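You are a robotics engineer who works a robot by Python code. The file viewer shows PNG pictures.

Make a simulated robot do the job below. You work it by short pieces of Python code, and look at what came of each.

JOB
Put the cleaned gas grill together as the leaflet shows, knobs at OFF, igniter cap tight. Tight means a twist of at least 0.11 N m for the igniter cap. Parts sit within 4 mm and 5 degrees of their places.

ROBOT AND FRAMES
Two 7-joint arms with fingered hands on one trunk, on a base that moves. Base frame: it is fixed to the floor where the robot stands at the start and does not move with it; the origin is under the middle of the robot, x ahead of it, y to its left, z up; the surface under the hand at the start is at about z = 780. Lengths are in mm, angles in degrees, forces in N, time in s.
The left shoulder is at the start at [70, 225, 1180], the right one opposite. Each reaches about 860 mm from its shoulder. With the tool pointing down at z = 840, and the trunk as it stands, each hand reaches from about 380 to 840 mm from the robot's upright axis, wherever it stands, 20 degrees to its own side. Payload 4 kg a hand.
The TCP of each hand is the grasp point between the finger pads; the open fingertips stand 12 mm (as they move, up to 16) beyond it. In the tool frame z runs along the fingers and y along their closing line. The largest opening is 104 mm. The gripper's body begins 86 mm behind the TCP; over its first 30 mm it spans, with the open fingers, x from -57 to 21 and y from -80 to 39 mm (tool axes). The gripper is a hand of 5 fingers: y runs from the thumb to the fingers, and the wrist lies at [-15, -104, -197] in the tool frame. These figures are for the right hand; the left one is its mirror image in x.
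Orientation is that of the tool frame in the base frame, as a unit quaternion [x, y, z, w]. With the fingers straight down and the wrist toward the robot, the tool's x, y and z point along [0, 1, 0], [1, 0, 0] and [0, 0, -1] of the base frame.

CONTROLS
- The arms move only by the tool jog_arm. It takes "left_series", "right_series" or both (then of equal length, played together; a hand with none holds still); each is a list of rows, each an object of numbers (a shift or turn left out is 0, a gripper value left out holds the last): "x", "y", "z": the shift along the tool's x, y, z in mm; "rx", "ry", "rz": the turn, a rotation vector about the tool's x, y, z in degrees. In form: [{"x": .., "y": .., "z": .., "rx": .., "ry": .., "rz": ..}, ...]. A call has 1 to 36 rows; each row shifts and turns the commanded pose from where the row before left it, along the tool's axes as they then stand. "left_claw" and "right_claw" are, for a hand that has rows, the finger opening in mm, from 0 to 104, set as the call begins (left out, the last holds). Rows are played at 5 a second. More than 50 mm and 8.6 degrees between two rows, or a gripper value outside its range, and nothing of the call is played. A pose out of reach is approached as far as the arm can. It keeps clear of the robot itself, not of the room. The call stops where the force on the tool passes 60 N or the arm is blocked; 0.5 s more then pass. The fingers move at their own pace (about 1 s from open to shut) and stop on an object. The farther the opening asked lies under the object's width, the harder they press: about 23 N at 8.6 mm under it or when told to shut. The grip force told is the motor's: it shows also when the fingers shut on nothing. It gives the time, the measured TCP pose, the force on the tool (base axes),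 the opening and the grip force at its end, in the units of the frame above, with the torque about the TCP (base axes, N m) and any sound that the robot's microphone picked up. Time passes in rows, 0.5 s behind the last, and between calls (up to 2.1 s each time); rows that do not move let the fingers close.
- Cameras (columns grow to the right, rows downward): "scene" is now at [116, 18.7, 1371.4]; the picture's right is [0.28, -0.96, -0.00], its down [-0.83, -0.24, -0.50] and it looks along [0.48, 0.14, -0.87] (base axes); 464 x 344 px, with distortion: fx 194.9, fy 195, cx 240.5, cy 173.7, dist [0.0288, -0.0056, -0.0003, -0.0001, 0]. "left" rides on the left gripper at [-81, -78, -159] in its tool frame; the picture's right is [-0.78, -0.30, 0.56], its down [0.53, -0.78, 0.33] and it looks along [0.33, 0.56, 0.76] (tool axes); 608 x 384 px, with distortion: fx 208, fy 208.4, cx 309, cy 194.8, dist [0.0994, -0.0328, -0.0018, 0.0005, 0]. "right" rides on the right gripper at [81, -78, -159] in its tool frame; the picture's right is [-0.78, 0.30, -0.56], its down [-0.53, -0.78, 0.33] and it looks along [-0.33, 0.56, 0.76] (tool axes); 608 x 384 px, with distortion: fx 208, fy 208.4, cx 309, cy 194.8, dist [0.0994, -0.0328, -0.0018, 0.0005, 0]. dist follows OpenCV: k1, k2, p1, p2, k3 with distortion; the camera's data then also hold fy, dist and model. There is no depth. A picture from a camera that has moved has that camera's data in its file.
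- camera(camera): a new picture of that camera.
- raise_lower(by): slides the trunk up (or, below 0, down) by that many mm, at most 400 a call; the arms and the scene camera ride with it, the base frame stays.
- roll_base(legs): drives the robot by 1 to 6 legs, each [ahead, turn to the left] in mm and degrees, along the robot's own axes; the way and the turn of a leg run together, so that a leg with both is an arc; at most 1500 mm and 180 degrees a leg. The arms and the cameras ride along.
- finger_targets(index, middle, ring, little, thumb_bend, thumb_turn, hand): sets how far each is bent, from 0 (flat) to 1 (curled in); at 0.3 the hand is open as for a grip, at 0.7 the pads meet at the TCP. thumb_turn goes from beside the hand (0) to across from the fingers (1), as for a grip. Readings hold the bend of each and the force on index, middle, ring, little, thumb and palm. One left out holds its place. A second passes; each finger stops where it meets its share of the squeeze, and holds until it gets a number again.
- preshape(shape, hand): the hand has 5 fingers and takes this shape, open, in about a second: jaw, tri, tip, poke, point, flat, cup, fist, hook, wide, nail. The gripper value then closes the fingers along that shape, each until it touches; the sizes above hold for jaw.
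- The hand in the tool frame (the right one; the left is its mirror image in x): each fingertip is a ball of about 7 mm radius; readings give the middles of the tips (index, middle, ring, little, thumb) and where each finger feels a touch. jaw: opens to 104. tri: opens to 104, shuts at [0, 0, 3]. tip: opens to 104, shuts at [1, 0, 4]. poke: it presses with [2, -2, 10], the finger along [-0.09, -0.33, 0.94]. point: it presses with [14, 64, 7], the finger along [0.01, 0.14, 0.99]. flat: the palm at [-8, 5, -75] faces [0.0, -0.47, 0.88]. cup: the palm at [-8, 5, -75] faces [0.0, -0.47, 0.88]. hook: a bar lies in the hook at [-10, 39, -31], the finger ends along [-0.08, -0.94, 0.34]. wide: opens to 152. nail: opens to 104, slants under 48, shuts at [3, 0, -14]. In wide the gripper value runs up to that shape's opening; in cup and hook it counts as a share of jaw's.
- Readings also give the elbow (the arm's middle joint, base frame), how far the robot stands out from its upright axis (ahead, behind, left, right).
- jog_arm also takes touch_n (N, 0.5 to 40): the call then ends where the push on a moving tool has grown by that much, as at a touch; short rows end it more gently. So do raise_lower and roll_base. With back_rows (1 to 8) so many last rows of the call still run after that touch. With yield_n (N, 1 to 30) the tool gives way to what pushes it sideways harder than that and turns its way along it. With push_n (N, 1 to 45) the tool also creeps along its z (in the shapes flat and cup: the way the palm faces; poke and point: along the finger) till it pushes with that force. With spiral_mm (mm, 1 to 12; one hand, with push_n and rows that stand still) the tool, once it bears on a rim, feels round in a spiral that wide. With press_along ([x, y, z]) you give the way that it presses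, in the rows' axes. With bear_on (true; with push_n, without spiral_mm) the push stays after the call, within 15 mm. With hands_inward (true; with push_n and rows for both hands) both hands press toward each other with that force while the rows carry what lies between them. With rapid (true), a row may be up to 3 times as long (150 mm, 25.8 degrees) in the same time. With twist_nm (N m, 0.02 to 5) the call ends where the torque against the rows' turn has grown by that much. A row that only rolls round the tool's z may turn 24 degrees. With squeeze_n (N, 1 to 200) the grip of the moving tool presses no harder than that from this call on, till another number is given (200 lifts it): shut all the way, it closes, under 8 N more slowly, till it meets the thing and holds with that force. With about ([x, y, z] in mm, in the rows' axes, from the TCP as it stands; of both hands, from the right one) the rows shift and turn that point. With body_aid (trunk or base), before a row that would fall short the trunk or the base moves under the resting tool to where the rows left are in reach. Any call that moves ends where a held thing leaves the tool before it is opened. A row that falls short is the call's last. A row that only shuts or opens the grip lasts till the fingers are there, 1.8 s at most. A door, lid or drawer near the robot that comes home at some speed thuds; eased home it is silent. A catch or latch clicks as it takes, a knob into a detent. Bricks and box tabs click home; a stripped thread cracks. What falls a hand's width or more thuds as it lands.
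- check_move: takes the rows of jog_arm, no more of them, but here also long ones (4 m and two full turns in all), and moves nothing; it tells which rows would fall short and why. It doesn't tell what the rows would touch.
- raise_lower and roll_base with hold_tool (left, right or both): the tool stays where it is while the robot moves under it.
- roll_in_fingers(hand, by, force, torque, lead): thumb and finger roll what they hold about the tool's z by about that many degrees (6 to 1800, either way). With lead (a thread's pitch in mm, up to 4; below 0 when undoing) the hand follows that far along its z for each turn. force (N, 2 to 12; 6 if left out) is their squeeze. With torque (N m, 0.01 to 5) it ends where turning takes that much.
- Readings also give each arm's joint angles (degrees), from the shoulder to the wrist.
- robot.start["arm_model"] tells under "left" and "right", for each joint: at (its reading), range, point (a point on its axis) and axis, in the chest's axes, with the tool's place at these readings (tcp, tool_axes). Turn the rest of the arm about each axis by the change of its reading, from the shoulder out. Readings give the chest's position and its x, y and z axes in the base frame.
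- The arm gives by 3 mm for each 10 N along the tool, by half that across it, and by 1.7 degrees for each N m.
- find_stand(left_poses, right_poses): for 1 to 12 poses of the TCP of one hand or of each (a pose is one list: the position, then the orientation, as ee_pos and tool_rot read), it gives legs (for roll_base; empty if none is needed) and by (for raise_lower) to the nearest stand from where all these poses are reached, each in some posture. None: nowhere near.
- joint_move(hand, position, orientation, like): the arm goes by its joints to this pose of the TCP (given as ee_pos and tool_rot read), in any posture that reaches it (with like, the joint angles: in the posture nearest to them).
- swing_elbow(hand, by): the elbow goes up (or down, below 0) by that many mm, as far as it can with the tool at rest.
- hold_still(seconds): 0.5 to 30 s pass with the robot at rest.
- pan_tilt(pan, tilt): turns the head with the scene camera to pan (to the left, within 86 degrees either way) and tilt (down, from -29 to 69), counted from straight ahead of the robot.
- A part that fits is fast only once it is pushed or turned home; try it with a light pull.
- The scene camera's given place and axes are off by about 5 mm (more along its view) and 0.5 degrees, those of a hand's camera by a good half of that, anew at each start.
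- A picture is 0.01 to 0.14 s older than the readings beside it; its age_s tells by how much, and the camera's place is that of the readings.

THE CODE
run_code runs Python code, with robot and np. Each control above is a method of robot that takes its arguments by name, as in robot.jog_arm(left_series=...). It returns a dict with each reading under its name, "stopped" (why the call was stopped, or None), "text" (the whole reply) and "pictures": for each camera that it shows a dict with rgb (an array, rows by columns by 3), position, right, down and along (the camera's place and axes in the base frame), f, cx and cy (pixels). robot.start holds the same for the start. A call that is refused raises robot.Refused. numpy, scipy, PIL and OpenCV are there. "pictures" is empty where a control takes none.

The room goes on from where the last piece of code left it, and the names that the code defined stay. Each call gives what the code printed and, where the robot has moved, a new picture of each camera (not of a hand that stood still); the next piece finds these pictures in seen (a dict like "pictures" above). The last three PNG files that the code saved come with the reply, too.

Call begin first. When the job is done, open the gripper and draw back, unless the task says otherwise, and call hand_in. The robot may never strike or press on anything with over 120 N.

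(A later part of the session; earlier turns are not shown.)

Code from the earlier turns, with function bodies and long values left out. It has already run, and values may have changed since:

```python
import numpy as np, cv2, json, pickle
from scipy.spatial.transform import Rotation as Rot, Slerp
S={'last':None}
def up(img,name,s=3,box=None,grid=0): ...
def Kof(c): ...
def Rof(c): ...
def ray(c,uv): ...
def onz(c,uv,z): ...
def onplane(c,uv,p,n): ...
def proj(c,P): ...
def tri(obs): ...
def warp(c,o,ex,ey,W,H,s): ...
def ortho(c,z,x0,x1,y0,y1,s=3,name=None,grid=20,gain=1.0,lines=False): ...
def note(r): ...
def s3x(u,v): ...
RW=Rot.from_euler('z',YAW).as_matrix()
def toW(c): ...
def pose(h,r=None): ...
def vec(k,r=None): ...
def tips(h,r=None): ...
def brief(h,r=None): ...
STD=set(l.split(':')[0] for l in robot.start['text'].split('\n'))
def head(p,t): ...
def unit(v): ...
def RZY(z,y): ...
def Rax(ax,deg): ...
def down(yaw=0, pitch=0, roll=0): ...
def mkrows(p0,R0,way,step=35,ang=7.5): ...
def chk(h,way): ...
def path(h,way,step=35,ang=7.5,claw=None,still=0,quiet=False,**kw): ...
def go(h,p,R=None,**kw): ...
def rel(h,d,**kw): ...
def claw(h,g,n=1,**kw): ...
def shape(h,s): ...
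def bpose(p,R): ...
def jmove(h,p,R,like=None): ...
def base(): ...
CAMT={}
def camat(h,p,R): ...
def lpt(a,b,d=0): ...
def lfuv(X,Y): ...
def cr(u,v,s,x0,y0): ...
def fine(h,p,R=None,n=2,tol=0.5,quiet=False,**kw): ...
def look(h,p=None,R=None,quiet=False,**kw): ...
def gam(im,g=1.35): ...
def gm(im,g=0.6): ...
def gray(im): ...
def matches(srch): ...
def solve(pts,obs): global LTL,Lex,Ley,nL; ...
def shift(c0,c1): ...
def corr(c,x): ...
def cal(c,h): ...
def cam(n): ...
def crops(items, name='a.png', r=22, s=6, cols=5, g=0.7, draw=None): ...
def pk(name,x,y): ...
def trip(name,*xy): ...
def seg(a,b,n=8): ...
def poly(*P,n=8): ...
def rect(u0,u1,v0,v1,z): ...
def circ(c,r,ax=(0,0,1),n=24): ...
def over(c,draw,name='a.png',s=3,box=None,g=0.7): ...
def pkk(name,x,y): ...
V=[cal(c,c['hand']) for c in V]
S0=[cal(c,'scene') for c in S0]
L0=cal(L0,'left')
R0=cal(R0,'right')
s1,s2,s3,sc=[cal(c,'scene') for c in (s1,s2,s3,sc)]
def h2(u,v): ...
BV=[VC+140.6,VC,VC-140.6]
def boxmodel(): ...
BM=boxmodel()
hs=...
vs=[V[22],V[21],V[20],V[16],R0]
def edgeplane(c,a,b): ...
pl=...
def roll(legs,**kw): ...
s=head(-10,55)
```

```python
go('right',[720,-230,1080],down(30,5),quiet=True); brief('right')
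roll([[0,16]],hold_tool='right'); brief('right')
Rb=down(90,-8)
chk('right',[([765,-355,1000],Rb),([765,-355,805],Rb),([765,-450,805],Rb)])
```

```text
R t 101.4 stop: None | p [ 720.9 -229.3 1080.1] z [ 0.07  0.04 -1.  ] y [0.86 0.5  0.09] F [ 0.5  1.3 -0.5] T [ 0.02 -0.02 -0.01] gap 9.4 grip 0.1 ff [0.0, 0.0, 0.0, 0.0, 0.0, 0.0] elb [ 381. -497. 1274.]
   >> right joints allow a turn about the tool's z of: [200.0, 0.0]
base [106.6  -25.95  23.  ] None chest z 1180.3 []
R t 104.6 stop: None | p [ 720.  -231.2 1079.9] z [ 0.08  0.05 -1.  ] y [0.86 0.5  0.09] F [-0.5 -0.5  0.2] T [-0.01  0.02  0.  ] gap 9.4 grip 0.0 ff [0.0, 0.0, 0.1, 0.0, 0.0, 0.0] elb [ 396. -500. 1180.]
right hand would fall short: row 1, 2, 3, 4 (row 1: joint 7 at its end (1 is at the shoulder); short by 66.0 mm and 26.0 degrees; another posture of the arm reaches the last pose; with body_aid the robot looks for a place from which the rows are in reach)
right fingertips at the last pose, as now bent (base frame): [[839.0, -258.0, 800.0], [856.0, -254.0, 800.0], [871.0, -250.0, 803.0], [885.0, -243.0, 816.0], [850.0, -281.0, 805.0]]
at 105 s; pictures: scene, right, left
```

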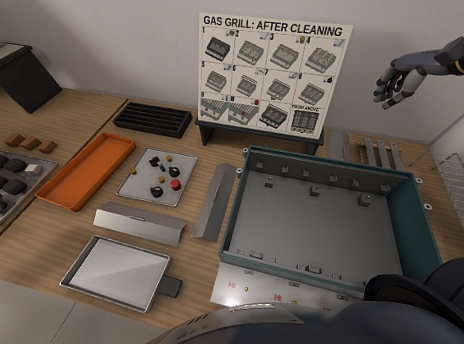

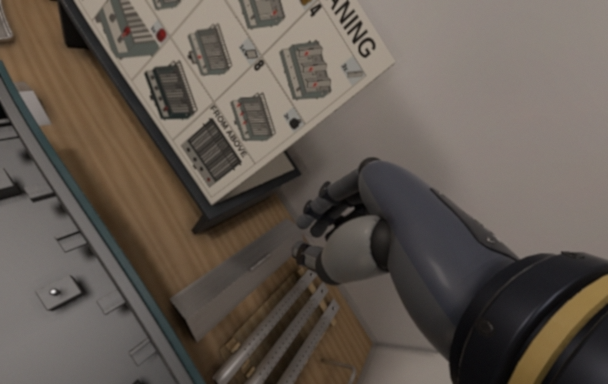

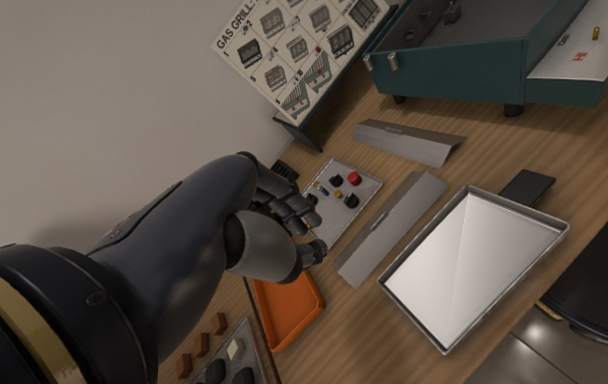

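```python
lib6=r'''
AM=robot.start['arm_model']
def _rod(a,t):
    K=np.array([[0,-a[2],a[1]],[a[2],0,-a[0]],[-a[1],a[0],0]]); return np.eye(3)+np.sin(t)*K+(1-np.cos(t))*K@K
_A={h:dict(ax=[unit(a) for a in AM[h]['axis']],pt=np.array(AM[h]['point']),at=np.array(AM[h]['at']),rg=np.array(AM[h]['range']),tcp=np.array(AM[h]['tcp']),T=np.array(AM[h]['tool_axes']).T) for h in AM}
def chest(b=None,z=None):
    if b is None: b=base()
    if z is None: z=S['last']['chest position'][2]
    return np.array([b[0],b[1],z]),Rax([0,0,1],b[2]) if b[2]!=0 else np.eye(3)
def fk(h,q,ch=None):
    m=_A[h]; t,R=ch or chest(); P=[];AX=[]
    for i in range(7):
        P.append(t+R@m['pt'][i]); AX.append(R@m['ax'][i])
        Q=_rod(m['ax'][i],np.radians(q[i]-m['at'][i])); t=t+R@(m['pt'][i]-Q@m['pt'][i]); R=R@Q
    return t+R@m['tcp'],R@m['T'],np.array(P),np.array(AX)
def ik(h,p,R,q0,ch=None,it=60,lim=True):
    ch=ch or chest(); q=np.array(q0,float); rg=_A[h]['rg']
    for k in range(it):
        t,Q,P,AX=fk(h,q,ch); e=np.r_[(p-t)/300,Rot.from_matrix(R@Q.T).as_rotvec()]
        if np.abs(e).max()<1e-3: return q,True
        J=np.vstack([np.cross(AX,t-P).T/300,AX.T]); d=np.degrees(J.T@np.linalg.solve(J@J.T+1e-3*np.eye(6),e))
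        d*=min(1,25/np.abs(d).max()); q=q+d
        if lim: q=np.clip(q,rg[:,0],rg[:,1])
    return q,False
def margin(h,q): rg=_A[h]['rg']; return np.minimum(q-rg[:,0],rg[:,1]-q)
def sols(h,p,R,ch=None,n=60,show=8,seed=0):
    rg=_A[h]['rg']; rs=np.random.RandomState(seed); out=[]; p=np.array(p,float); ch=ch or chest()
    for i in range(n):
        q,ok=ik(h,p,R,rg[:,0]+(rg[:,1]-rg[:,0])*(0.15+0.7*rs.rand(7)),ch,40)
        if ok and all(np.abs(q-o).max()>15 for o in out): out.append(q)
    out.sort(key=lambda q:-margin(h,q).min())
    for q in out[:show]:
        P=fk(h,q,ch)[2]; print('  q',q.round(0),'m',margin(h,q).min().round(0),'elb',P[3].round(0),'wr',P[5].round(0))
    if not out: print('  none')
    return out
def jq(h): return np.array(S['last'][h+'_joint angles'])
'''
open('lib6.py','w').write(lib6); exec(lib6)
for h in ('left','right'):
    t,Q,P,AX=fk(h,jq(h)); print(jq(h),t,pose(h)[0],P[3],vec(h+'_elbow'),np.degrees(Rot.from_matrix(Q.T@pose(h)[1]).magnitude()))
for p in ([765,-355,805],[765,-450,805],[765,-450,1000]):
    print(p); sols('right',p,Rb,show=5)
for b in ([0,-50,0],[-50,-50,0]):
  for p in ([445,0,870],[445,-280,870]):
    print(b,p); sols('right',p,Rb,ch=chest(b),show=4)
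```

```text
[-24.3  62.   62.3 128.1 110.3 -89.7 -21.3] [ 265.28  438.51 1082.18] [ 261.15  441.03 1082.1 ] [ -79.12  465.36 1049.72] [ -84.14  468.   1049.3 ] 0.15243608524724803
[ 132.8   91.2 -116.   111.9  -95.    65.  -164.4] [ 724.05 -234.67 1081.2 ] [ 719.96 -231.17 1079.9 ] [ 400.86 -504.3  1181.52] [ 396.37 -499.6  1180.5 ] 0.08665869240934472
[765, -355, 805]
  q [ 56.  69. -72.  53. -61.  72.  85.] m 43.0 elb [ 484. -437. 1110.] wr [ 780. -431. 1015.]
  q [ 48.  67. -56.  53. 111. -76. -93.] m 39.0 elb [ 479. -436. 1093.] wr [ 780. -431. 1015.]
  q [ 43.  66. -48.  53. -73.  78.  88.] m 37.0 elb [ 477. -434. 1082.] wr [ 780. -431. 1015.]
  q [  79.   69. -111.   53.  -41.   65.   80.] m 36.0 elb [ 499. -430. 1148.] wr [ 780. -431. 1015.]
  q [ 69.  69. -93.  53. 130. -68. -97.] m 34.0 elb [ 492. -435. 1131.] wr [ 780. -431. 1015.]
[765, -450, 805]
  q [ 55.  63. -58.  25. -69.  86.  67.] m 23.0 elb [ 501. -413. 1093.] wr [ 780. -526. 1015.]
  q [ 48.  59. -27.  25. -93.  92.  68.] m 23.0 elb [ 500. -405. 1073.] wr [ 780. -526. 1015.]
  q [  69.   64. -103.   25.  -37.   81.   63.] m 23.0 elb [ 511. -411. 1118.] wr [ 780. -526. 1015.]
  q [  51.   61.  -45.   25.  101.  -89. -112.] m 23.0 elb [ 500. -410. 1084.] wr [ 780. -526. 1015.]
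  q [  46.   58.  -21.   25.   81.  -93. -112.] m 22.0 elb [ 500. -402. 1068.] wr [ 780. -526. 1015.]
[765, -450, 1000]
  q [ 102.   74. -102.   42.  121.  -97.  -98.] m 18.0 elb [ 479. -452. 1198.] wr [ 780. -526. 1210.]
  q [ 95.  75. -91.  42. -63.  98.  83.] m 17.0 elb [ 479. -453. 1190.] wr [ 780. -526. 1210.]
  q [-52. 113.  21.  42. -28.  88.  73.] m 14.0 elb [ 486. -436. 1250.] wr [ 780. -526. 1210.]
  q [-53. 130. -25.  42.  20.  87.  55.] m 13.0 elb [ 521. -375. 1290.] wr [ 780. -526. 1210.]
  q [ 80.  74. -65.  42. -74. 102.  85.] m 13.0 elb [ 481. -450. 1170.] wr [ 780. -526. 1210.]
[0, -50, 0] [445, 0, 870]
  q [  84.   20. -100.   98.   89.  -51.  -14.] m 43.0 elb [ 384. -371. 1142.] wr [ 460.  -76. 1080.]
  q [ 49.  13. -57.  98.  63. -85. -23.] m 30.0 elb [ 324. -336.  977.] wr [ 460.  -76. 1080.]
  q [ 100.   15. -120.   98.  106.  -33.  -17.] m 27.0 elb [ 390. -341. 1226.] wr [ 460.  -76. 1080.]
  q [  37.    2.  -40.   98.   47. -100.  -33.] m 15.0 elb [ 279. -275.  924.] wr [ 460.  -76. 1080.]
[0, -50, 0] [445, -280, 870]
  q [ 60.  62. -70. 107.  97. -68. -51.] m 37.0 elb [ 223. -556. 1099.] wr [ 460. -356. 1080.]
  q [ 47.  58. -54. 107.  92. -75. -50.] m 37.0 elb [ 216. -547. 1062.] wr [ 460. -356. 1080.]
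  q [  98.   60. -119.  107.  113.  -49.  -57.] m 28.0 elb [ 249. -552. 1197.] wr [ 460. -356. 1080.]
  q [ 32.  47. -30. 107.  81. -91. -51.] m 24.0 elb [ 205. -511.  993.] wr [ 460. -356. 1080.]
[-50, -50, 0] [445, 0, 870]
  q [ 81.  18. -95.  87.  93. -55. -25.] m 41.0 elb [ 335. -357. 1126.] wr [ 460.  -76. 1080.]
  q [ 54.  11. -58.  87.  66. -82. -30.] m 33.0 elb [ 291. -324.  998.] wr [ 460.  -76. 1080.]
  q [  97.   13. -117.   87.  -65.   38.  150.] m 22.0 elb [ 344. -333. 1209.] wr [ 460.  -76. 1080.]
  q [  54.   11.  -57.   87. -115.   83.  150.] m 22.0 elb [ 289. -321.  995.] wr [ 460.  -76. 1080.]
[-50, -50, 0] [445, -280, 870]
  q [ 69.  56. -79.  96. 102. -67. -56.] m 48.0 elb [ 210. -537. 1112.] wr [ 460. -356. 1080.]
  q [ 52.  52. -55.  96.  92. -79. -55.] m 36.0 elb [ 199. -523. 1056.] wr [ 460. -356. 1080.]
  q [  92.   55. -111.   96.  116.  -54.  -62.] m 36.0 elb [ 226. -533. 1182.] wr [ 460. -356. 1080.]
  q [  38.   40.  -30.   96. -102.   94.  124.] m 21.0 elb [ 191. -482.  987.] wr [ 460. -356. 1080.]
at 105 s; pictures: none, as the robot has not moved
```

```python
print('skirt',onz(V[4],h2(715,336),0),onz(V[4],h2(790,218),0),onz(V[24],h2(790,310),0),onz(V[1],h2(1216,35),0))
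def sweep(h,q0,q1,n=8):
    for s in np.linspace(0,1,n+1):
        t,Q,P,_=fk(h,q0+(q1-q0)*s); print('  tcp',t.round(0),'cam',(t+Q@CAMT[h][0]).round(0),'wr',P[5].round(0),'elb',P[3].round(0))
o=sols('right',[690,-280,1080],down(90,-8),show=6)
q1=[q for q in o if q[5]<0][0]; sweep('right',jq('right'),q1)
```

```text
skirt [ -45.51 -608.41    0.  ] [-486.88 -611.32    0.  ] [-283.3  -637.46    0.  ] [-651.61 -659.68    0.  ]
  q [-13. 107.  15.  89. -47.  79. 115.] m 36.0 elb [ 420. -479. 1274.] wr [ 705. -356. 1290.]
  q [-26. 101.  35.  89. 125. -85. -61.] m 30.0 elb [ 427. -484. 1238.] wr [ 705. -356. 1290.]
  q [110.  83. -93.  89. 117. -91. -57.] m 24.0 elb [ 437. -484. 1200.] wr [ 705. -356. 1290.]
  q [-10. 114.   4.  89. 142. -73. -71.] m 22.0 elb [ 415. -465. 1313.] wr [ 705. -356. 1290.]
  q [-45.  98.  59.  89. 121. -88. -58.] m 21.0 elb [ 432. -485. 1216.] wr [ 705. -356. 1290.]
  q [139.   8. 126.  89.  53.  83.  42.] m 21.0 elb [ 486. -177. 1419.] wr [ 705. -356. 1290.]
  tcp [ 724. -235. 1081.] cam [ 604. -212. 1233.] wr [ 626. -309. 1268.] elb [ 401. -504. 1182.]
  tcp [ 712. -155. 1147.] cam [ 624. -232. 1303.] wr [ 635. -329. 1264.] elb [ 394. -507. 1181.]
  tcp [ 735. -147. 1255.] cam [ 664. -299. 1353.] wr [ 641. -349. 1263.] elb [ 387. -510. 1184.]
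  tcp [ 791. -213. 1339.] cam [ 705. -387. 1352.] wr [ 646. -367. 1266.] elb [ 382. -512. 1193.]
  tcp [ 852. -314. 1351.] cam [ 723. -452. 1303.] wr [ 652. -379. 1273.] elb [ 380. -512. 1205.]
  tcp [ 884. -393. 1286.] cam [ 710. -465. 1237.] wr [ 661. -383. 1282.] elb [ 384. -509. 1218.]
  tcp [ 867. -407. 1182.] cam [ 674. -430. 1197.] wr [ 673. -380. 1290.] elb [ 394. -503. 1230.]
  tcp [ 796. -357. 1098.] cam [ 633. -375. 1203.] wr [ 688. -370. 1293.] elb [ 409. -495. 1238.]
  tcp [ 690. -280. 1080.] cam [ 610. -336. 1248.] wr [ 705. -356. 1290.] elb [ 427. -484. 1238.]
at 105 s; pictures: none, as the robot has not moved
```

```python
q0=jq('right'); q1=o[2]
print(q1)
def jq_move(h,q):
    t,Q,_,_=fk(h,np.array(q,float)); return jmove(h,t,Q,like=[float(a) for a in q])
qm=(q0+q1)/2
try:
    jq_move('right',qm); print(jq('right'))
    jq_move('right',q1); print(jq('right'))
except robot.Refused as e: print('refused',e)
```

```text
[110.3   83.3  -93.4   89.33 117.25 -91.47 -56.62]
R t 107.6 stop: None | p [ 858.9 -260.  1372.9] z [0.53 0.35 0.77] y [ 0.77  0.17 -0.61] F [-0.8 -0.6  1.3] T [-0.01  0.03  0.01] gap 9.4 grip 0.0 ff [0.1, 0.0, 0.1, 0.0, 0.0, 0.1] elb [ 415. -492. 1195.]
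[ 121.9   87.1 -105.1   99.6   11.7  -12.2 -111.2]
R t 110.6 stop: None | p [ 689.8 -281.2 1079.2] z [ 0.   -0.14 -0.99] y [ 0.    0.99 -0.14] F [ 0.1 -0.7  0.3] T [ 0.02 -0.02 -0.01] gap 9.4 grip 0.1 ff [0.0, 0.0, 0.0, 0.0, 0.0, 0.0] elb [ 435. -484. 1202.]
[112.3  83.1 -95.7  88.4 117.5 -91.4 -57.2]
at 111 s; pictures: scene, right
```

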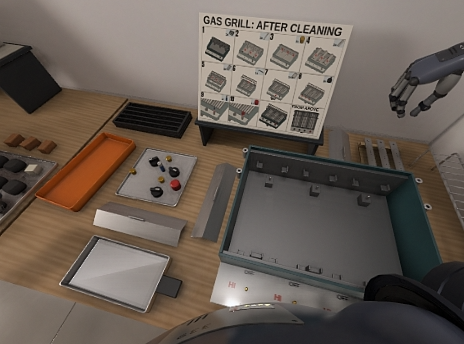

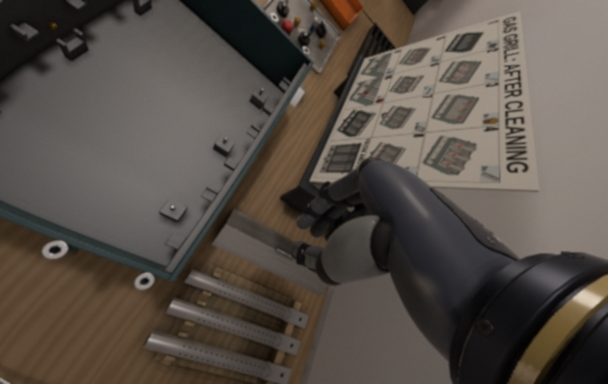

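```python
a=look('right'); b=look('right',[770,-340,930],Rb); c=look('right',[800,-400,880],Rb); print(jq('right'))
ortho(a,805,620,920,-480,-200,4,'a.png',gain=1.4); ortho(b,805,620,920,-480,-200,4,'b.png',gain=1.4); up(gm(c,.75),'c.png',2.5,(0,100,420,384))
```

```text
view 25 right [ 690.1 -281.3 1079.2] elbow [ 435. -484. 1202.]
view 26 right [ 767.5 -336.3  930.1] elbow [ 479. -447. 1186.]
view 27 right [ 801.4 -401.2  881. ] elbow [ 522. -395. 1152.]
[  80.6   61.8  -99.1   28.1  131.7  -85.1 -105.8]
at 115 s; pictures: scene, right, a.png, b.png, c.png
```

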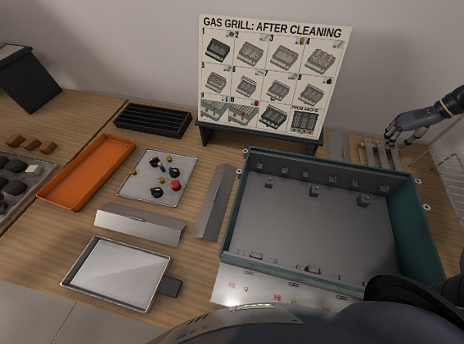

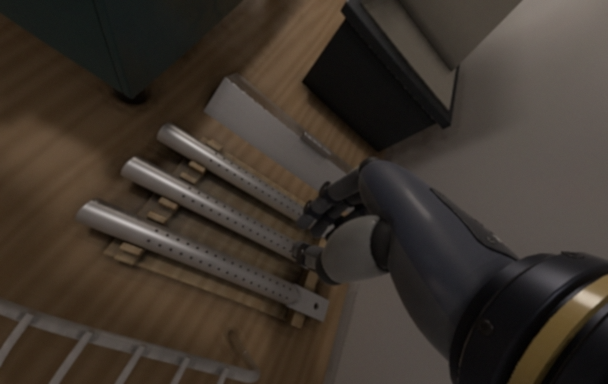

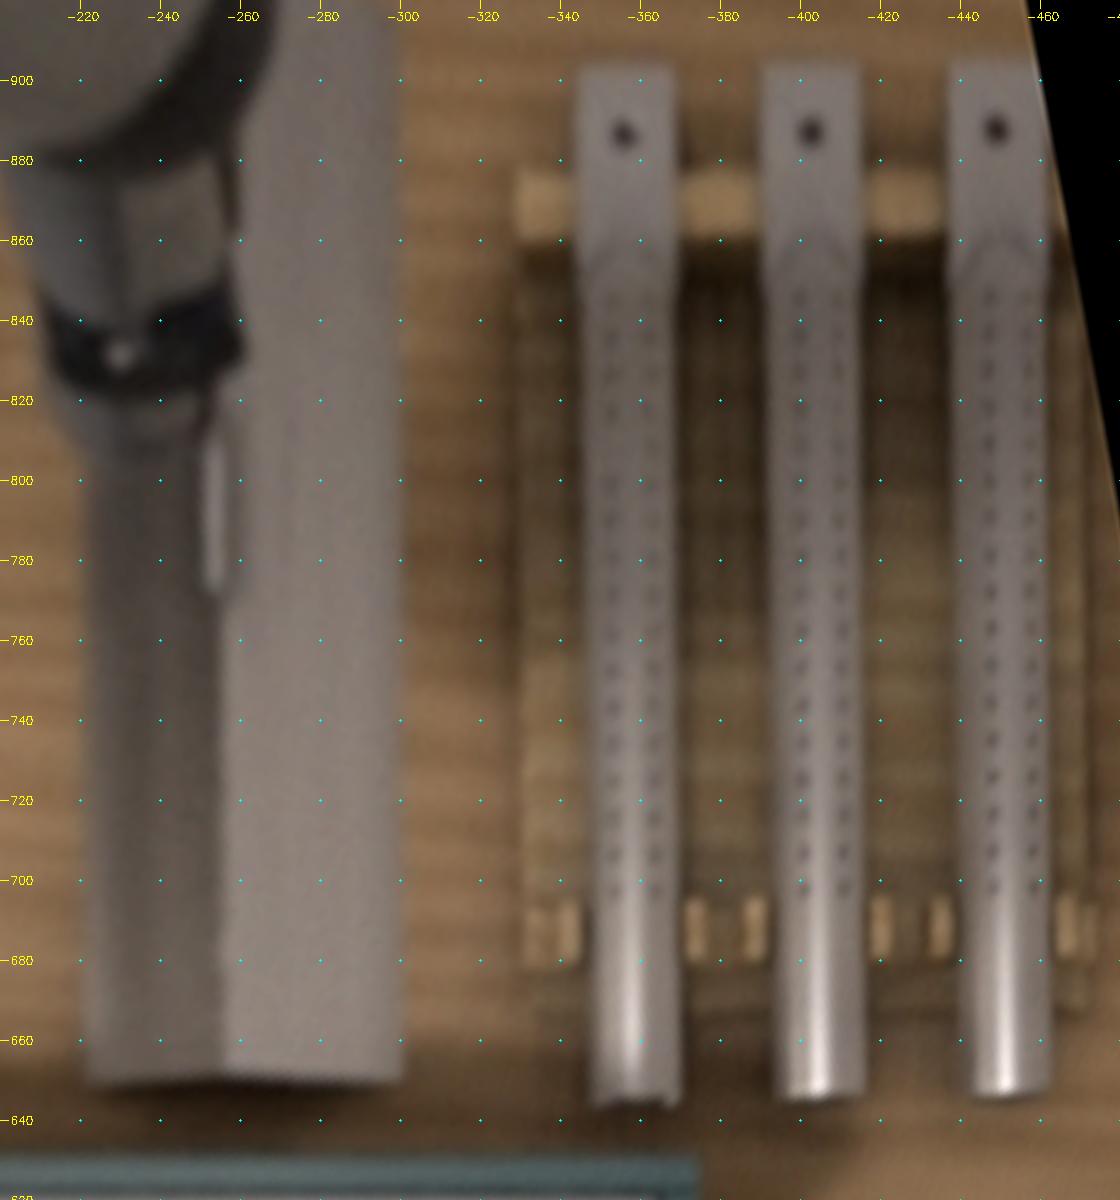

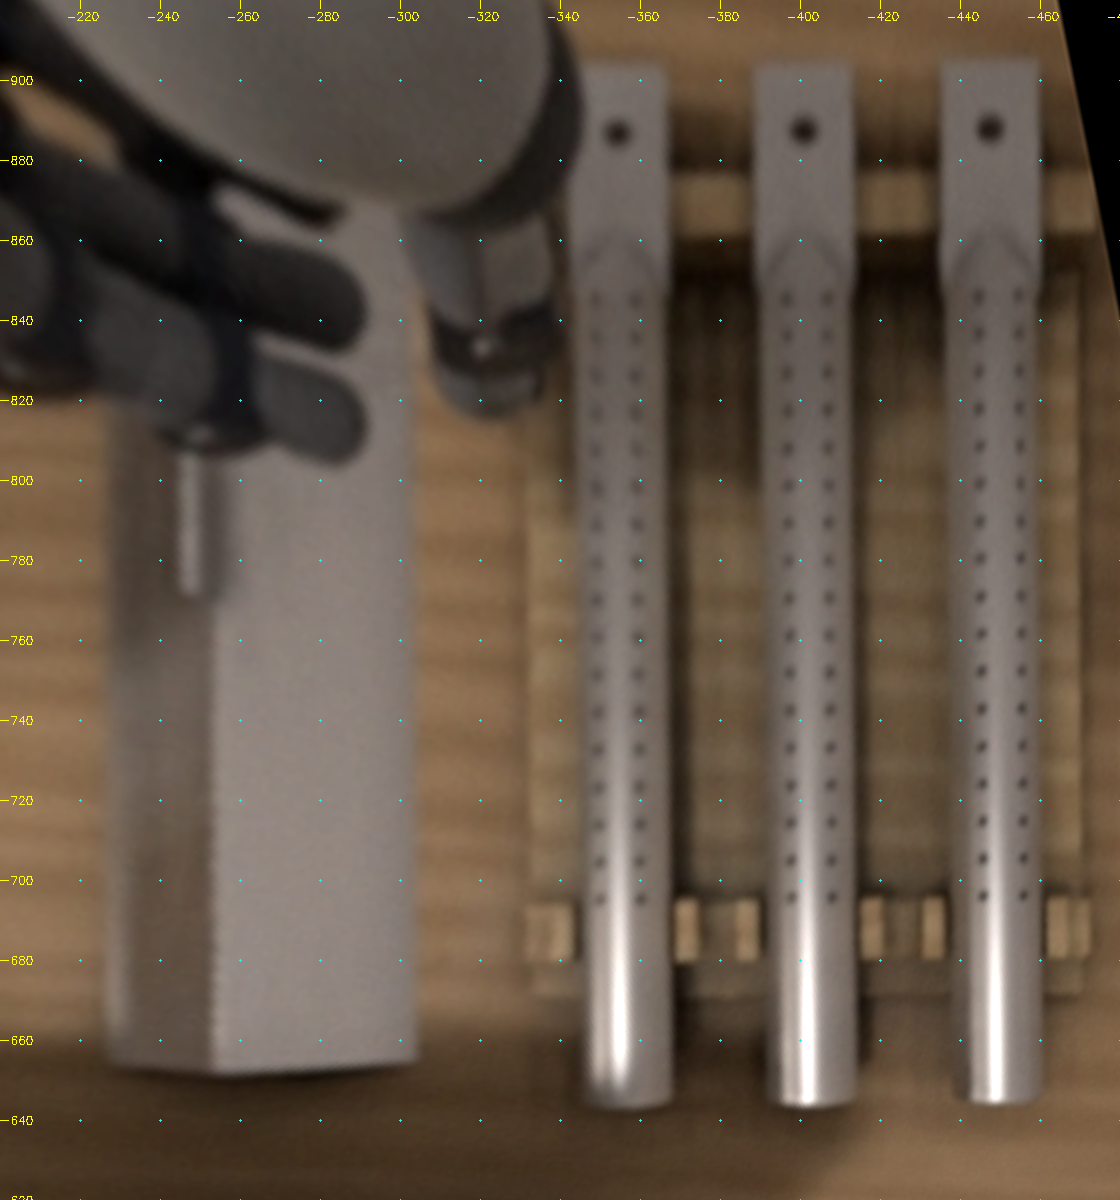

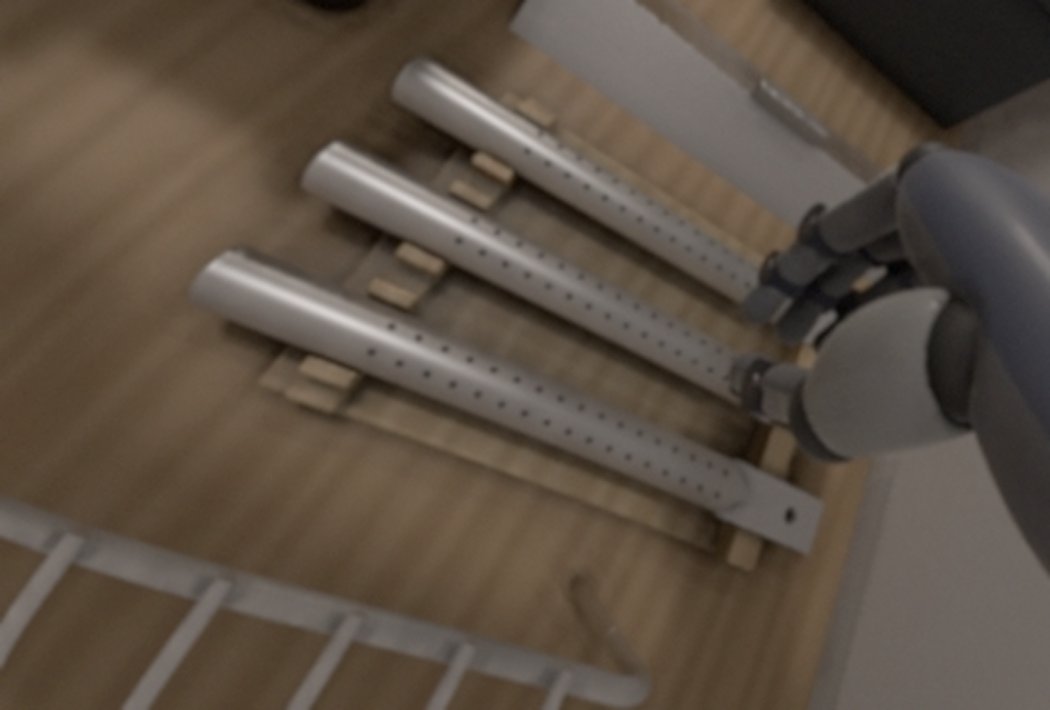

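```python
def blob(c,P,r=5,dark=True):
    uv=proj(c,P); g=cv2.GaussianBlur(gray(c['rgb']),(0,0),0.8); x,y=np.round(uv).astype(int)
    w=g[y-r:y+r+1,x-r:x+r+1]; w=-w if dark else w
    j,i=np.unravel_index(w.argmax(),w.shape); x,y=x-r+i,y-r+j; s=-1 if dark else 1
    w=s*g[y-2:y+3,x-2:x+3]; w=np.clip(w-(w.max()+w.min())/2,0,None); jj,ii=np.mgrid[-2:3,-2:3]
    return (x+(w*ii).sum()/w.sum(),y+(w*jj).sum()/w.sum())
def gray(im): return cv2.cvtColor(im,cv2.COLOR_RGB2GRAY).astype(np.float32)
for v,vs in ((-355,(22,25,26,21)),(-402,(22,25,26)),(-448,(22,25,26,27))):
    print(tri([(V[i],blob(V[i],[887.5,v,805],2)) for i in vs]))
def burner(m,h,r=11):
    # m: mouth centre, h: point on axis at the hole
    m=np.array(m,float);h=np.array(h,float); a=unit(h-m); s=unit(np.cross([0,0,1],a))
    return [circ(m,r,a),circ(h,3),poly(h-a*35+s*12,h+a*17+s*12,h+a*17-s*12,h-a*35-s*12),seg(m+s*r,h-a*40+s*r),seg(m-s*r,h-a*40-s*r)]
D=sum([burner([646,v-1.3,805],[887.5,v,805]) for v in (-355,-401.6,-448)],[])
crops([(V[i],[646,v,805]) for v in (-356,-403,-449) for i in (22,25,26,27)],'a.png',r=28,s=6,cols=4,draw=D)
N=sum([[circ([321.5,v,869],3.5,[1,0,0]),circ([326,v,869],3.5,[1,0,0])] for v in BV],[])
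crops([(c,[324,v,869]) for c,v in ((V[1],BV[0]),(V[2],BV[1]),(V[3],BV[1]),(V[3],BV[2]),(V[25],BV[1]),(R0,BV[1]),(L0,BV[0]),(L0,BV[1]))],'b.png',r=12,s=14,cols=4,draw=N,g=.55)
```

```text
(array([ 883.07, -355.23,  808.97]), [0.4, 0.4, 0.5, 0.3])
(array([ 885.22, -401.46,  807.26]), [0.3, 0.6, 0.6])
(array([ 887.86, -448.34,  804.68]), [0.4, 0.6, 0.9, 0.8])
at 115 s; pictures: a.png, b.png
```

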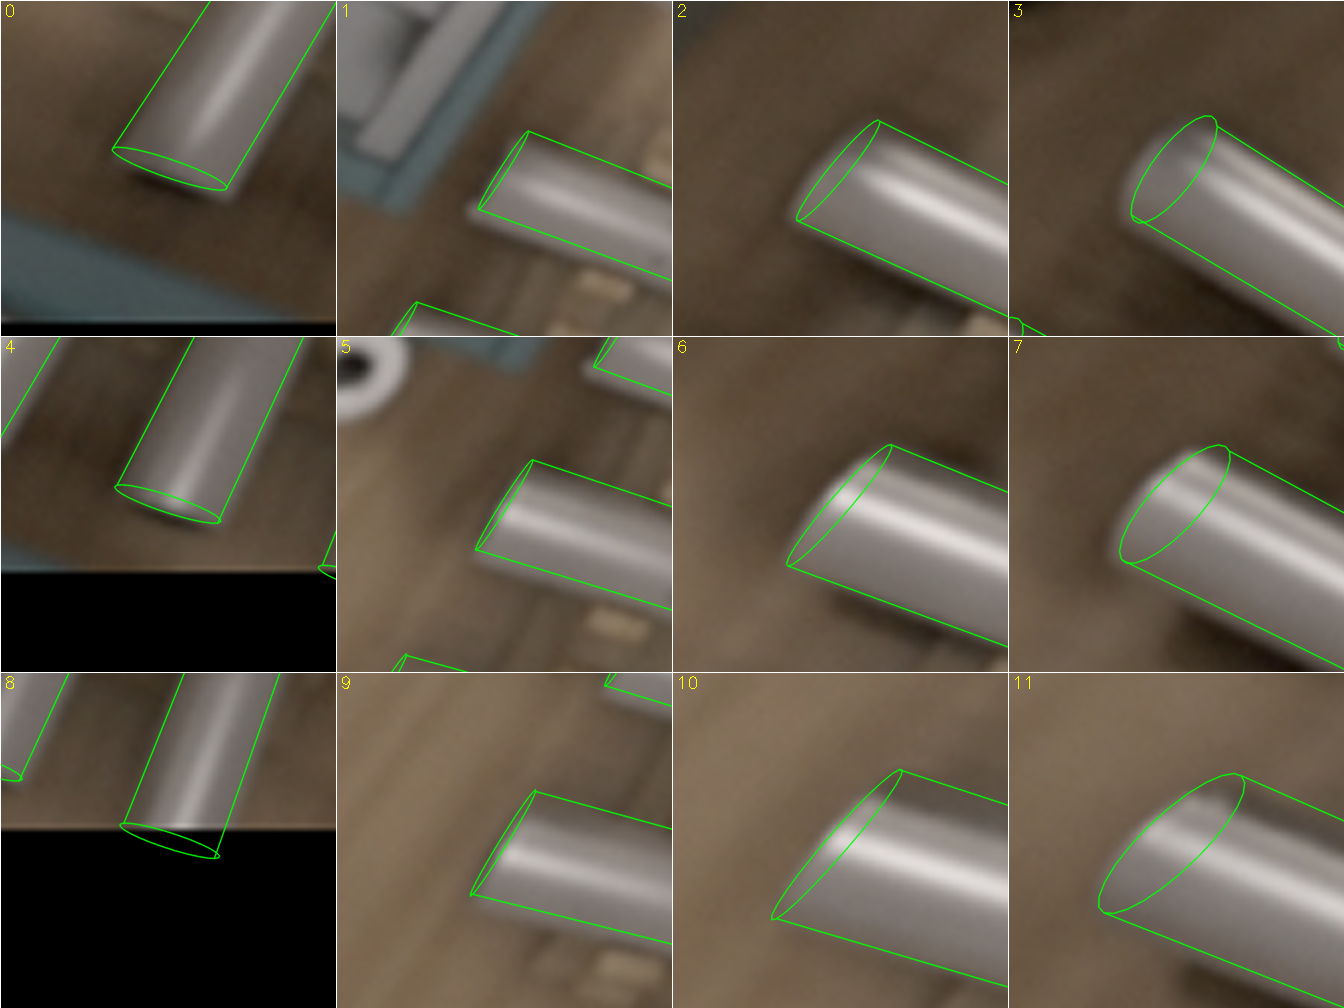

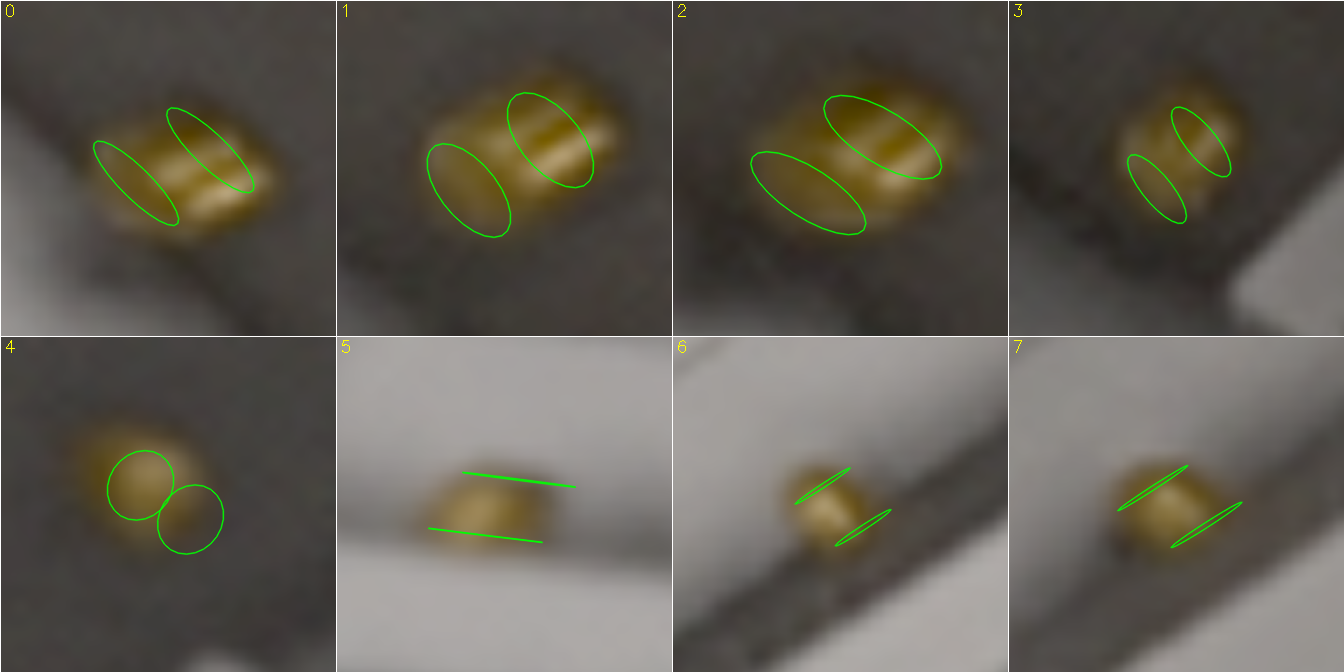

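```python
go('right',[770,-356,880],Rb,quiet=True)
r=shape('right','tri'); print(r['right_fingertips'],r['right_bend'])
r=claw('right',36,5); print(r['right_fingertips'])
fine('right',[770,-355.5,845],Rb)
c=look('right'); print(tips('right'))
ortho(c,805,620,920,-480,-280,4,'a.png',gain=1.4)
s=head(-50,45); up(s,'b.png',4,(130,80,330,250))
```

```text
[[8.8, 58.0, 3.1], [-9.0, 56.3, 4.9], [-25.0, -7.6, -50.8], [-36.2, -8.6, -58.5], [-0.3, -57.0, 1.6]] [0.31, 0.32, 0.92, 0.93, 0.3, 0.98]
R t 119.5 stop: None | p [ 770.8 -356.9  881.2] z [ 0.   -0.13 -0.99] y [-0.01  0.99 -0.13] F [-0.1  0.  -0.6] T [-0.02  0.   -0.01] gap 35.4 grip 0.1 ff [0.1, 0.0, 0.0, 0.1, 0.0, 0.0] elb [ 486. -439. 1168.]
   >> left_mean force: [-0.1, -0.09, 0.08] | right_mean force: [0.05, -0.01, 0.07] | right joints allow a turn about the tool's z of: [250.0, -50.0]
[[8.1, 24.9, 4.1], [-8.9, 25.0, 4.3], [-24.8, -7.5, -55.2], [-36.6, -8.3, -62.8], [0.0, -26.0, 3.1]]
R t 121.7 stop: None | p [ 771.1 -352.9  845.7] z [-0.   -0.14 -0.99] y [-0.    0.99 -0.14] F [0.6 0.3 0. ] T [-0.02  0.   -0.02] gap 35.4 grip 0.1 ff [0.0, 0.0, 0.1, 0.1, 0.1, 0.0] elb [ 492. -434. 1156.]
   >> right joints allow a turn about the tool's z of: [60.0, -40.0]
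view 28 right [ 771.1 -353.1  845.8] elbow [ 492. -434. 1156.]
[[ 763.08 -328.94  838.35]
 [ 780.08 -328.91  838.12]
 [ 796.01 -353.02  901.48]
 [ 807.82 -352.8   909.1 ]
 [ 771.08 -379.25  846.28]]
at 124 s; pictures: scene, right, a.png, b.png
```

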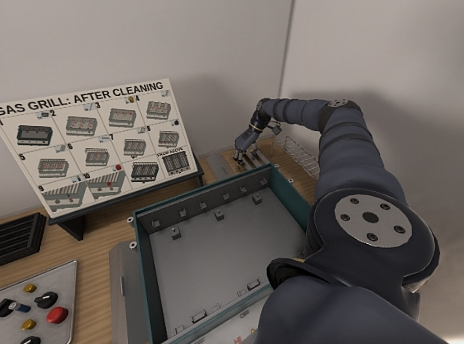

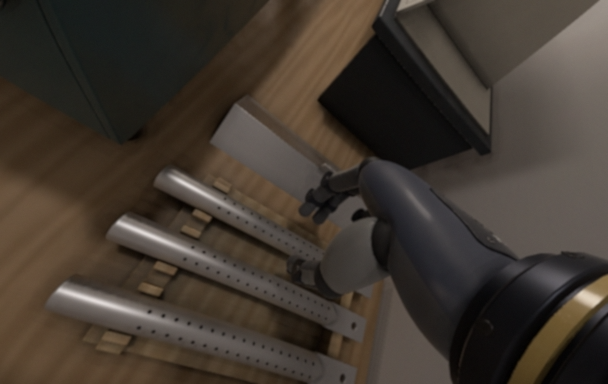

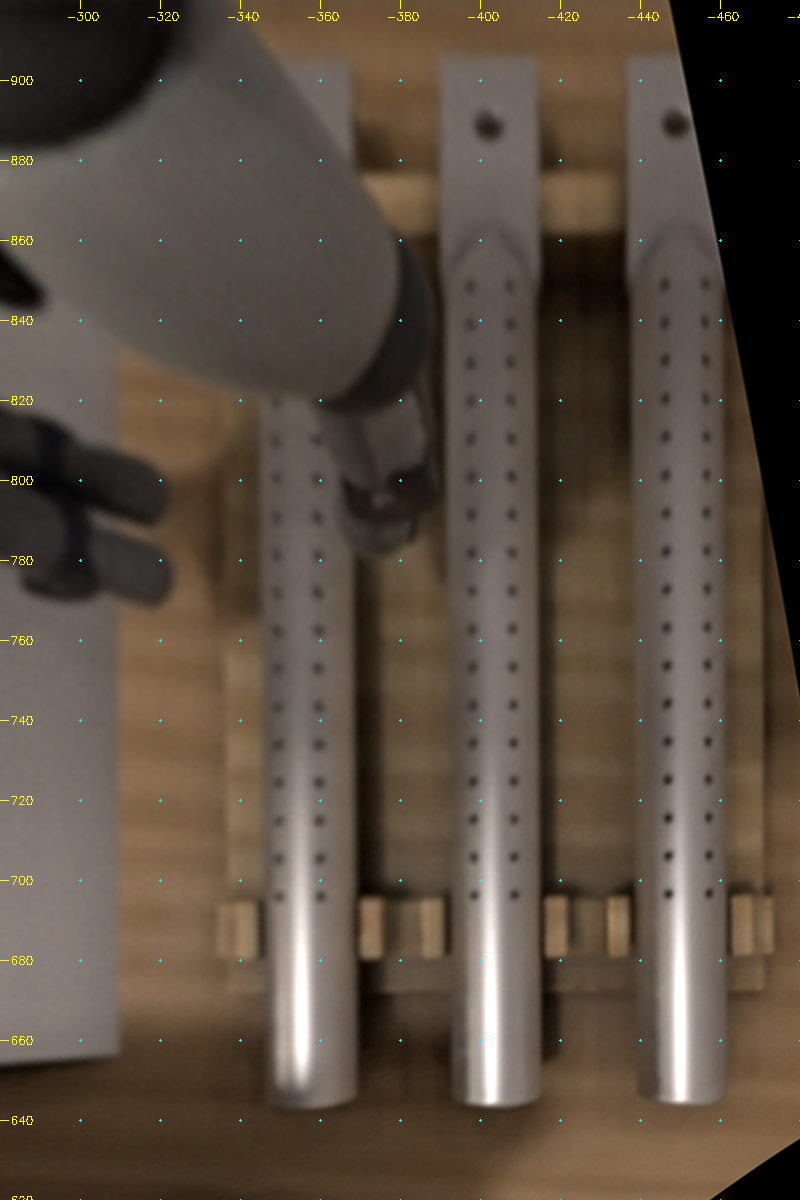

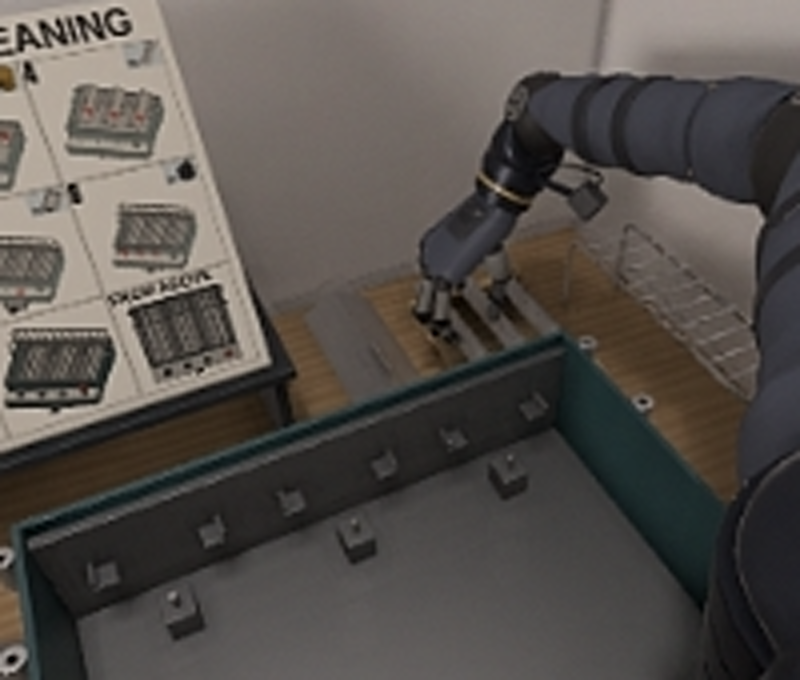

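```python
def planeshift(c0,c1,z,u0,u1,v0,v1,s=4,m=6):
    # real displacement of camera c1 vs c0 (pure shift assumed), by rectifying both with c0's pose
    d=dict(c0); d['rgb']=c1['rgb']
    a=gray(ortho(c0,z,u0,u1,v0,v1,s,grid=0)); b=gray(ortho(d,z,u0-m,u1+m,v0-m,v1+m,s,grid=0))
    M=cv2.matchTemplate(b,a,cv2.TM_CCOEFF_NORMED); _,mx,_,(x,y)=cv2.minMaxLoc(M)
    x=np.clip(x,1,M.shape[1]-2);y=np.clip(y,1,M.shape[0]-2)
    dx=(M[y,x-1]-M[y,x+1])/2/(M[y,x-1]+M[y,x+1]-2*mx); dy=(M[y-1,x]-M[y+1,x])/2/(M[y-1,x]+M[y+1,x]-2*mx)
    return np.array([(y+dy)/s-m,(x+dx)/s-m])
c0=cam('right'); p0,Q0=pose('right'); cum=np.zeros(3)
for d in [(0,0,0),(0,0,0),(0,-1,0),(0,-1,0),(0,-1,0),(0,-1,0),(0,0,0),(0,1,0),(0,1,0),(1,0,0),(1,0,0),(-1,0,0),(-1,0,0),(0,0,0),(0,0,0)]:
    t=Q0.T@np.array(d,float); cum+=d
    note(robot.jog_arm(right_series=[dict(x=t[0],y=t[1],z=t[2])])); c=cam('right')
    print(S['last']['t'],cum,'read',(pose('right')[0]-p0).round(1),'img',planeshift(c0,c,808,670,740,-440,-370),S['last']['chest position'])
```

```text
123.9 [0. 0. 0.] read [0. 0. 0.] img [0.01 0.02] [106.2, -0.3, 1182.9]
124.2 [0. 0. 0.] read [0. 0. 0.] img [0.   0.02] [106.2, -0.3, 1182.9]
124.6 [ 0. -1.  0.] read [-1.5 -0.7  0.5] img [-0.08 -0.28] [106.2, -0.3, 1182.9]
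125.0 [ 0. -2.  0.] read [-1.4 -1.  -0.3] img [-0.48 -1.21] [106.2, -0.3, 1182.9]
125.4 [ 0. -3.  0.] read [-0.6 -2.6  0.9] img [-0.64 -2.63] [106.2, -0.3, 1182.9]
125.9 [ 0. -4.  0.] read [ 0.2 -4.5  0.9] img [-0.04 -4.48] [106.2, -0.3, 1182.9]
126.2 [ 0. -4.  0.] read [ 0.1 -4.3  0.8] img [ 0.46 -4.62] [106.2, -0.3, 1182.9]
126.9 [ 0. -3.  0.] read [-1.3 -2.7 -0.7] img [-0.22 -4.04] [106.3, -0.3, 1182.9]
127.4 [ 0. -2.  0.] read [-1.1 -2.4 -1.1] img [-0.26 -3.35] [106.3, -0.3, 1182.9]
127.9 [ 1. -2.  0.] read [ 0.4 -1.9 -1. ] img [ 1.22 -2.8 ] [106.3, -0.3, 1182.9]
128.6 [ 2. -2.  0.] read [ 2.  -3.5  1.7] img [ 1.77 -2.54] [105.3, -0.1, 1185.1]
129.1 [ 1. -2.  0.] read [-0.3 -2.9 -0.8] img [ 1.62 -1.68] [105.3, -0.1, 1184.9]
129.6 [ 0. -2.  0.] read [-1.3 -1.5  0. ] img [ 0.21 -2.37] [105.3, -0.2, 1184.9]
129.9 [ 0. -2.  0.] read [-1.2 -1.5  0. ] img [-0.01 -2.24] [105.4, 0.0, 1184.9]
130.2 [ 0. -2.  0.] read [-1.2 -1.6  0.1] img [ 0.05 -2.34] [105.3, -0.1, 1184.9]
at 130 s; pictures: scene
```

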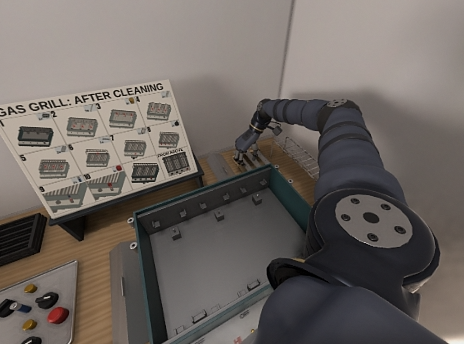

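```python
lib7=r'''
CMD={}
def sync(*hs):
    for h in hs or ('left','right'): CMD[h]=pose(h)
def fuse(h,g=0.2):
    p,R=CMD[h]; q,Q=pose(h); rv=Rot.from_matrix(R.T@Q).as_rotvec()
    if np.linalg.norm(q-p)>6 or np.linalg.norm(rv)>0.035: print('   (resync',h,(q-p).round(1),np.degrees(rv).round(1),')'); CMD[h]=(q,Q); return
    CMD[h]=(p+g*(q-p),R@Rot.from_rotvec(rv*g).as_matrix())
def path(h,way,step=35,ang=7.5,claw=None,still=0,quiet=False,free=True,**kw):
    p0,R0=CMD[h]; way=[(np.array(p,float),R) for p,R in way]
    rows=mkrows(p0,R0,way,step,ang)+[dict(x=0)]*still
    Rl=R0
    for _,R in way: Rl=Rl if R is None else R
    while rows:
        a={h+'_series':rows[:36]}; rows=rows[36:]
        if claw is not None: a[h+'_claw']=claw
        r=note(robot.jog_arm(**a,**kw))
        if r['stopped']: break
    if r['stopped'] or 'push_n' in kw or 'yield_n' in kw: sync(h)
    else:
        CMD[h]=(way[-1][0],Rl)
        if free: fuse(h)
    if not quiet or r['stopped']: brief(h)
    return r
def go(h,p,R=None,**kw): return path(h,[(p,R)],**kw)
def rel(h,d,**kw): return go(h,CMD[h][0]+np.array(d,float),None,**kw)
def claw(h,g,n=1,quiet=False,**kw):
    r=note(robot.jog_arm(**{h+'_series':[dict(x=0)]*n,h+'_claw':g},**kw))
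    if not quiet: brief(h)
    return r
def fine(h,p,R=None,quiet=False,**kw):
    r=go(h,p,R,quiet=True,still=1,**kw)
    if not r['stopped']: r=go(h,p,R,quiet=quiet,still=1)
    return r
def roll(legs,**kw):
    r=note(robot.roll_base(legs=legs,**kw)); sync(); print('base',base(),r['stopped'],'chest z',r['chest position'][2],[l for l in r['text'].split('\n') if l.split(':')[0] not in STD],'elbows',vec('left_elbow').round(0),vec('right_elbow').round(0)); return r
def jmove(h,p,R,like=None):
    a,b=bpose(p,R); kw={} if like is None else dict(like=[float(x) for x in like])
    r=note(robot.joint_move(hand=h,position=a,orientation=b,**kw)); CMD[h]=(np.array(p,float),R); fuse(h,0.3); brief(h); return r
def hold(t=0.5): return note(robot.hold_still(seconds=t))
def mf(h,t=0.6):
    r=hold(t); return vec(h+'_mean force',r)
def cam(n,est=True):
    r=robot.camera(camera=n); c=cal(r['pictures'][n],n)
    if n!='scene':
        p,R=pose(n); d=np.zeros(3)
        if est and np.linalg.norm(CMD[n][0]-p)<4: d=0.6*(CMD[n][0]-p)
        c['position']=c['position']+d; c['tool']=(p+d,R); c['tips']=tips(n)+d
    return c
def chk(h,way):
    p0,R0=CMD[h]; rows=mkrows(p0,R0,way,400,40)
    r=robot.check_move(**{h+'_series':rows}); print(r['text'].split('\n')[0]); return r
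'''
open('lib7.py','w').write(lib7); exec(lib7); sync()
CMD['right']=(p0+[0,-2,0],Q0)
go('right',[770,-356.3,835],Rb,claw=30,still=2)
go('right',[770,-356.3,805.5],Rb,step=8,touch_n=4)
c=look('right'); up(gm(c,.75),'a.png',4,(130,140,400,340))
```

```text
R t 131.1 stop: None | p [ 768.  -356.1  835. ] z [ 0.   -0.14 -0.99] y [ 0.    0.99 -0.14] F [ 0.7 -0.1 -1. ] T [-0.01  0.01 -0.01] gap 29.0 grip 0.0 ff [0.0, 0.0, 0.0, 0.0, 0.1, 0.0] elb [ 495. -433. 1157.]
   >> left_mean force: [-0.1, 0.04, -0.33] | right_mean force: [0.01, 0.27, 0.02] | right joints allow a turn about the tool's z of: [50.0, -40.0]
R t 132.7 stop: None | p [ 769.7 -355.8  802.2] z [ 0.01 -0.14 -0.99] y [-0.01  0.99 -0.14] F [0.3 0.2 0. ] T [-0.05 -0.02 -0.02] gap 29.1 grip 0.1 ff [0.0, 0.0, 0.1, 0.1, 0.1, 0.0] elb [ 500. -421. 1137.]
   >> right joints allow a turn about the tool's z of: [50.0, -30.0]
view 29 right [ 769.7 -355.9  802.2] elbow [ 500. -421. 1137.]
at 133 s; pictures: scene, right, a.png
```

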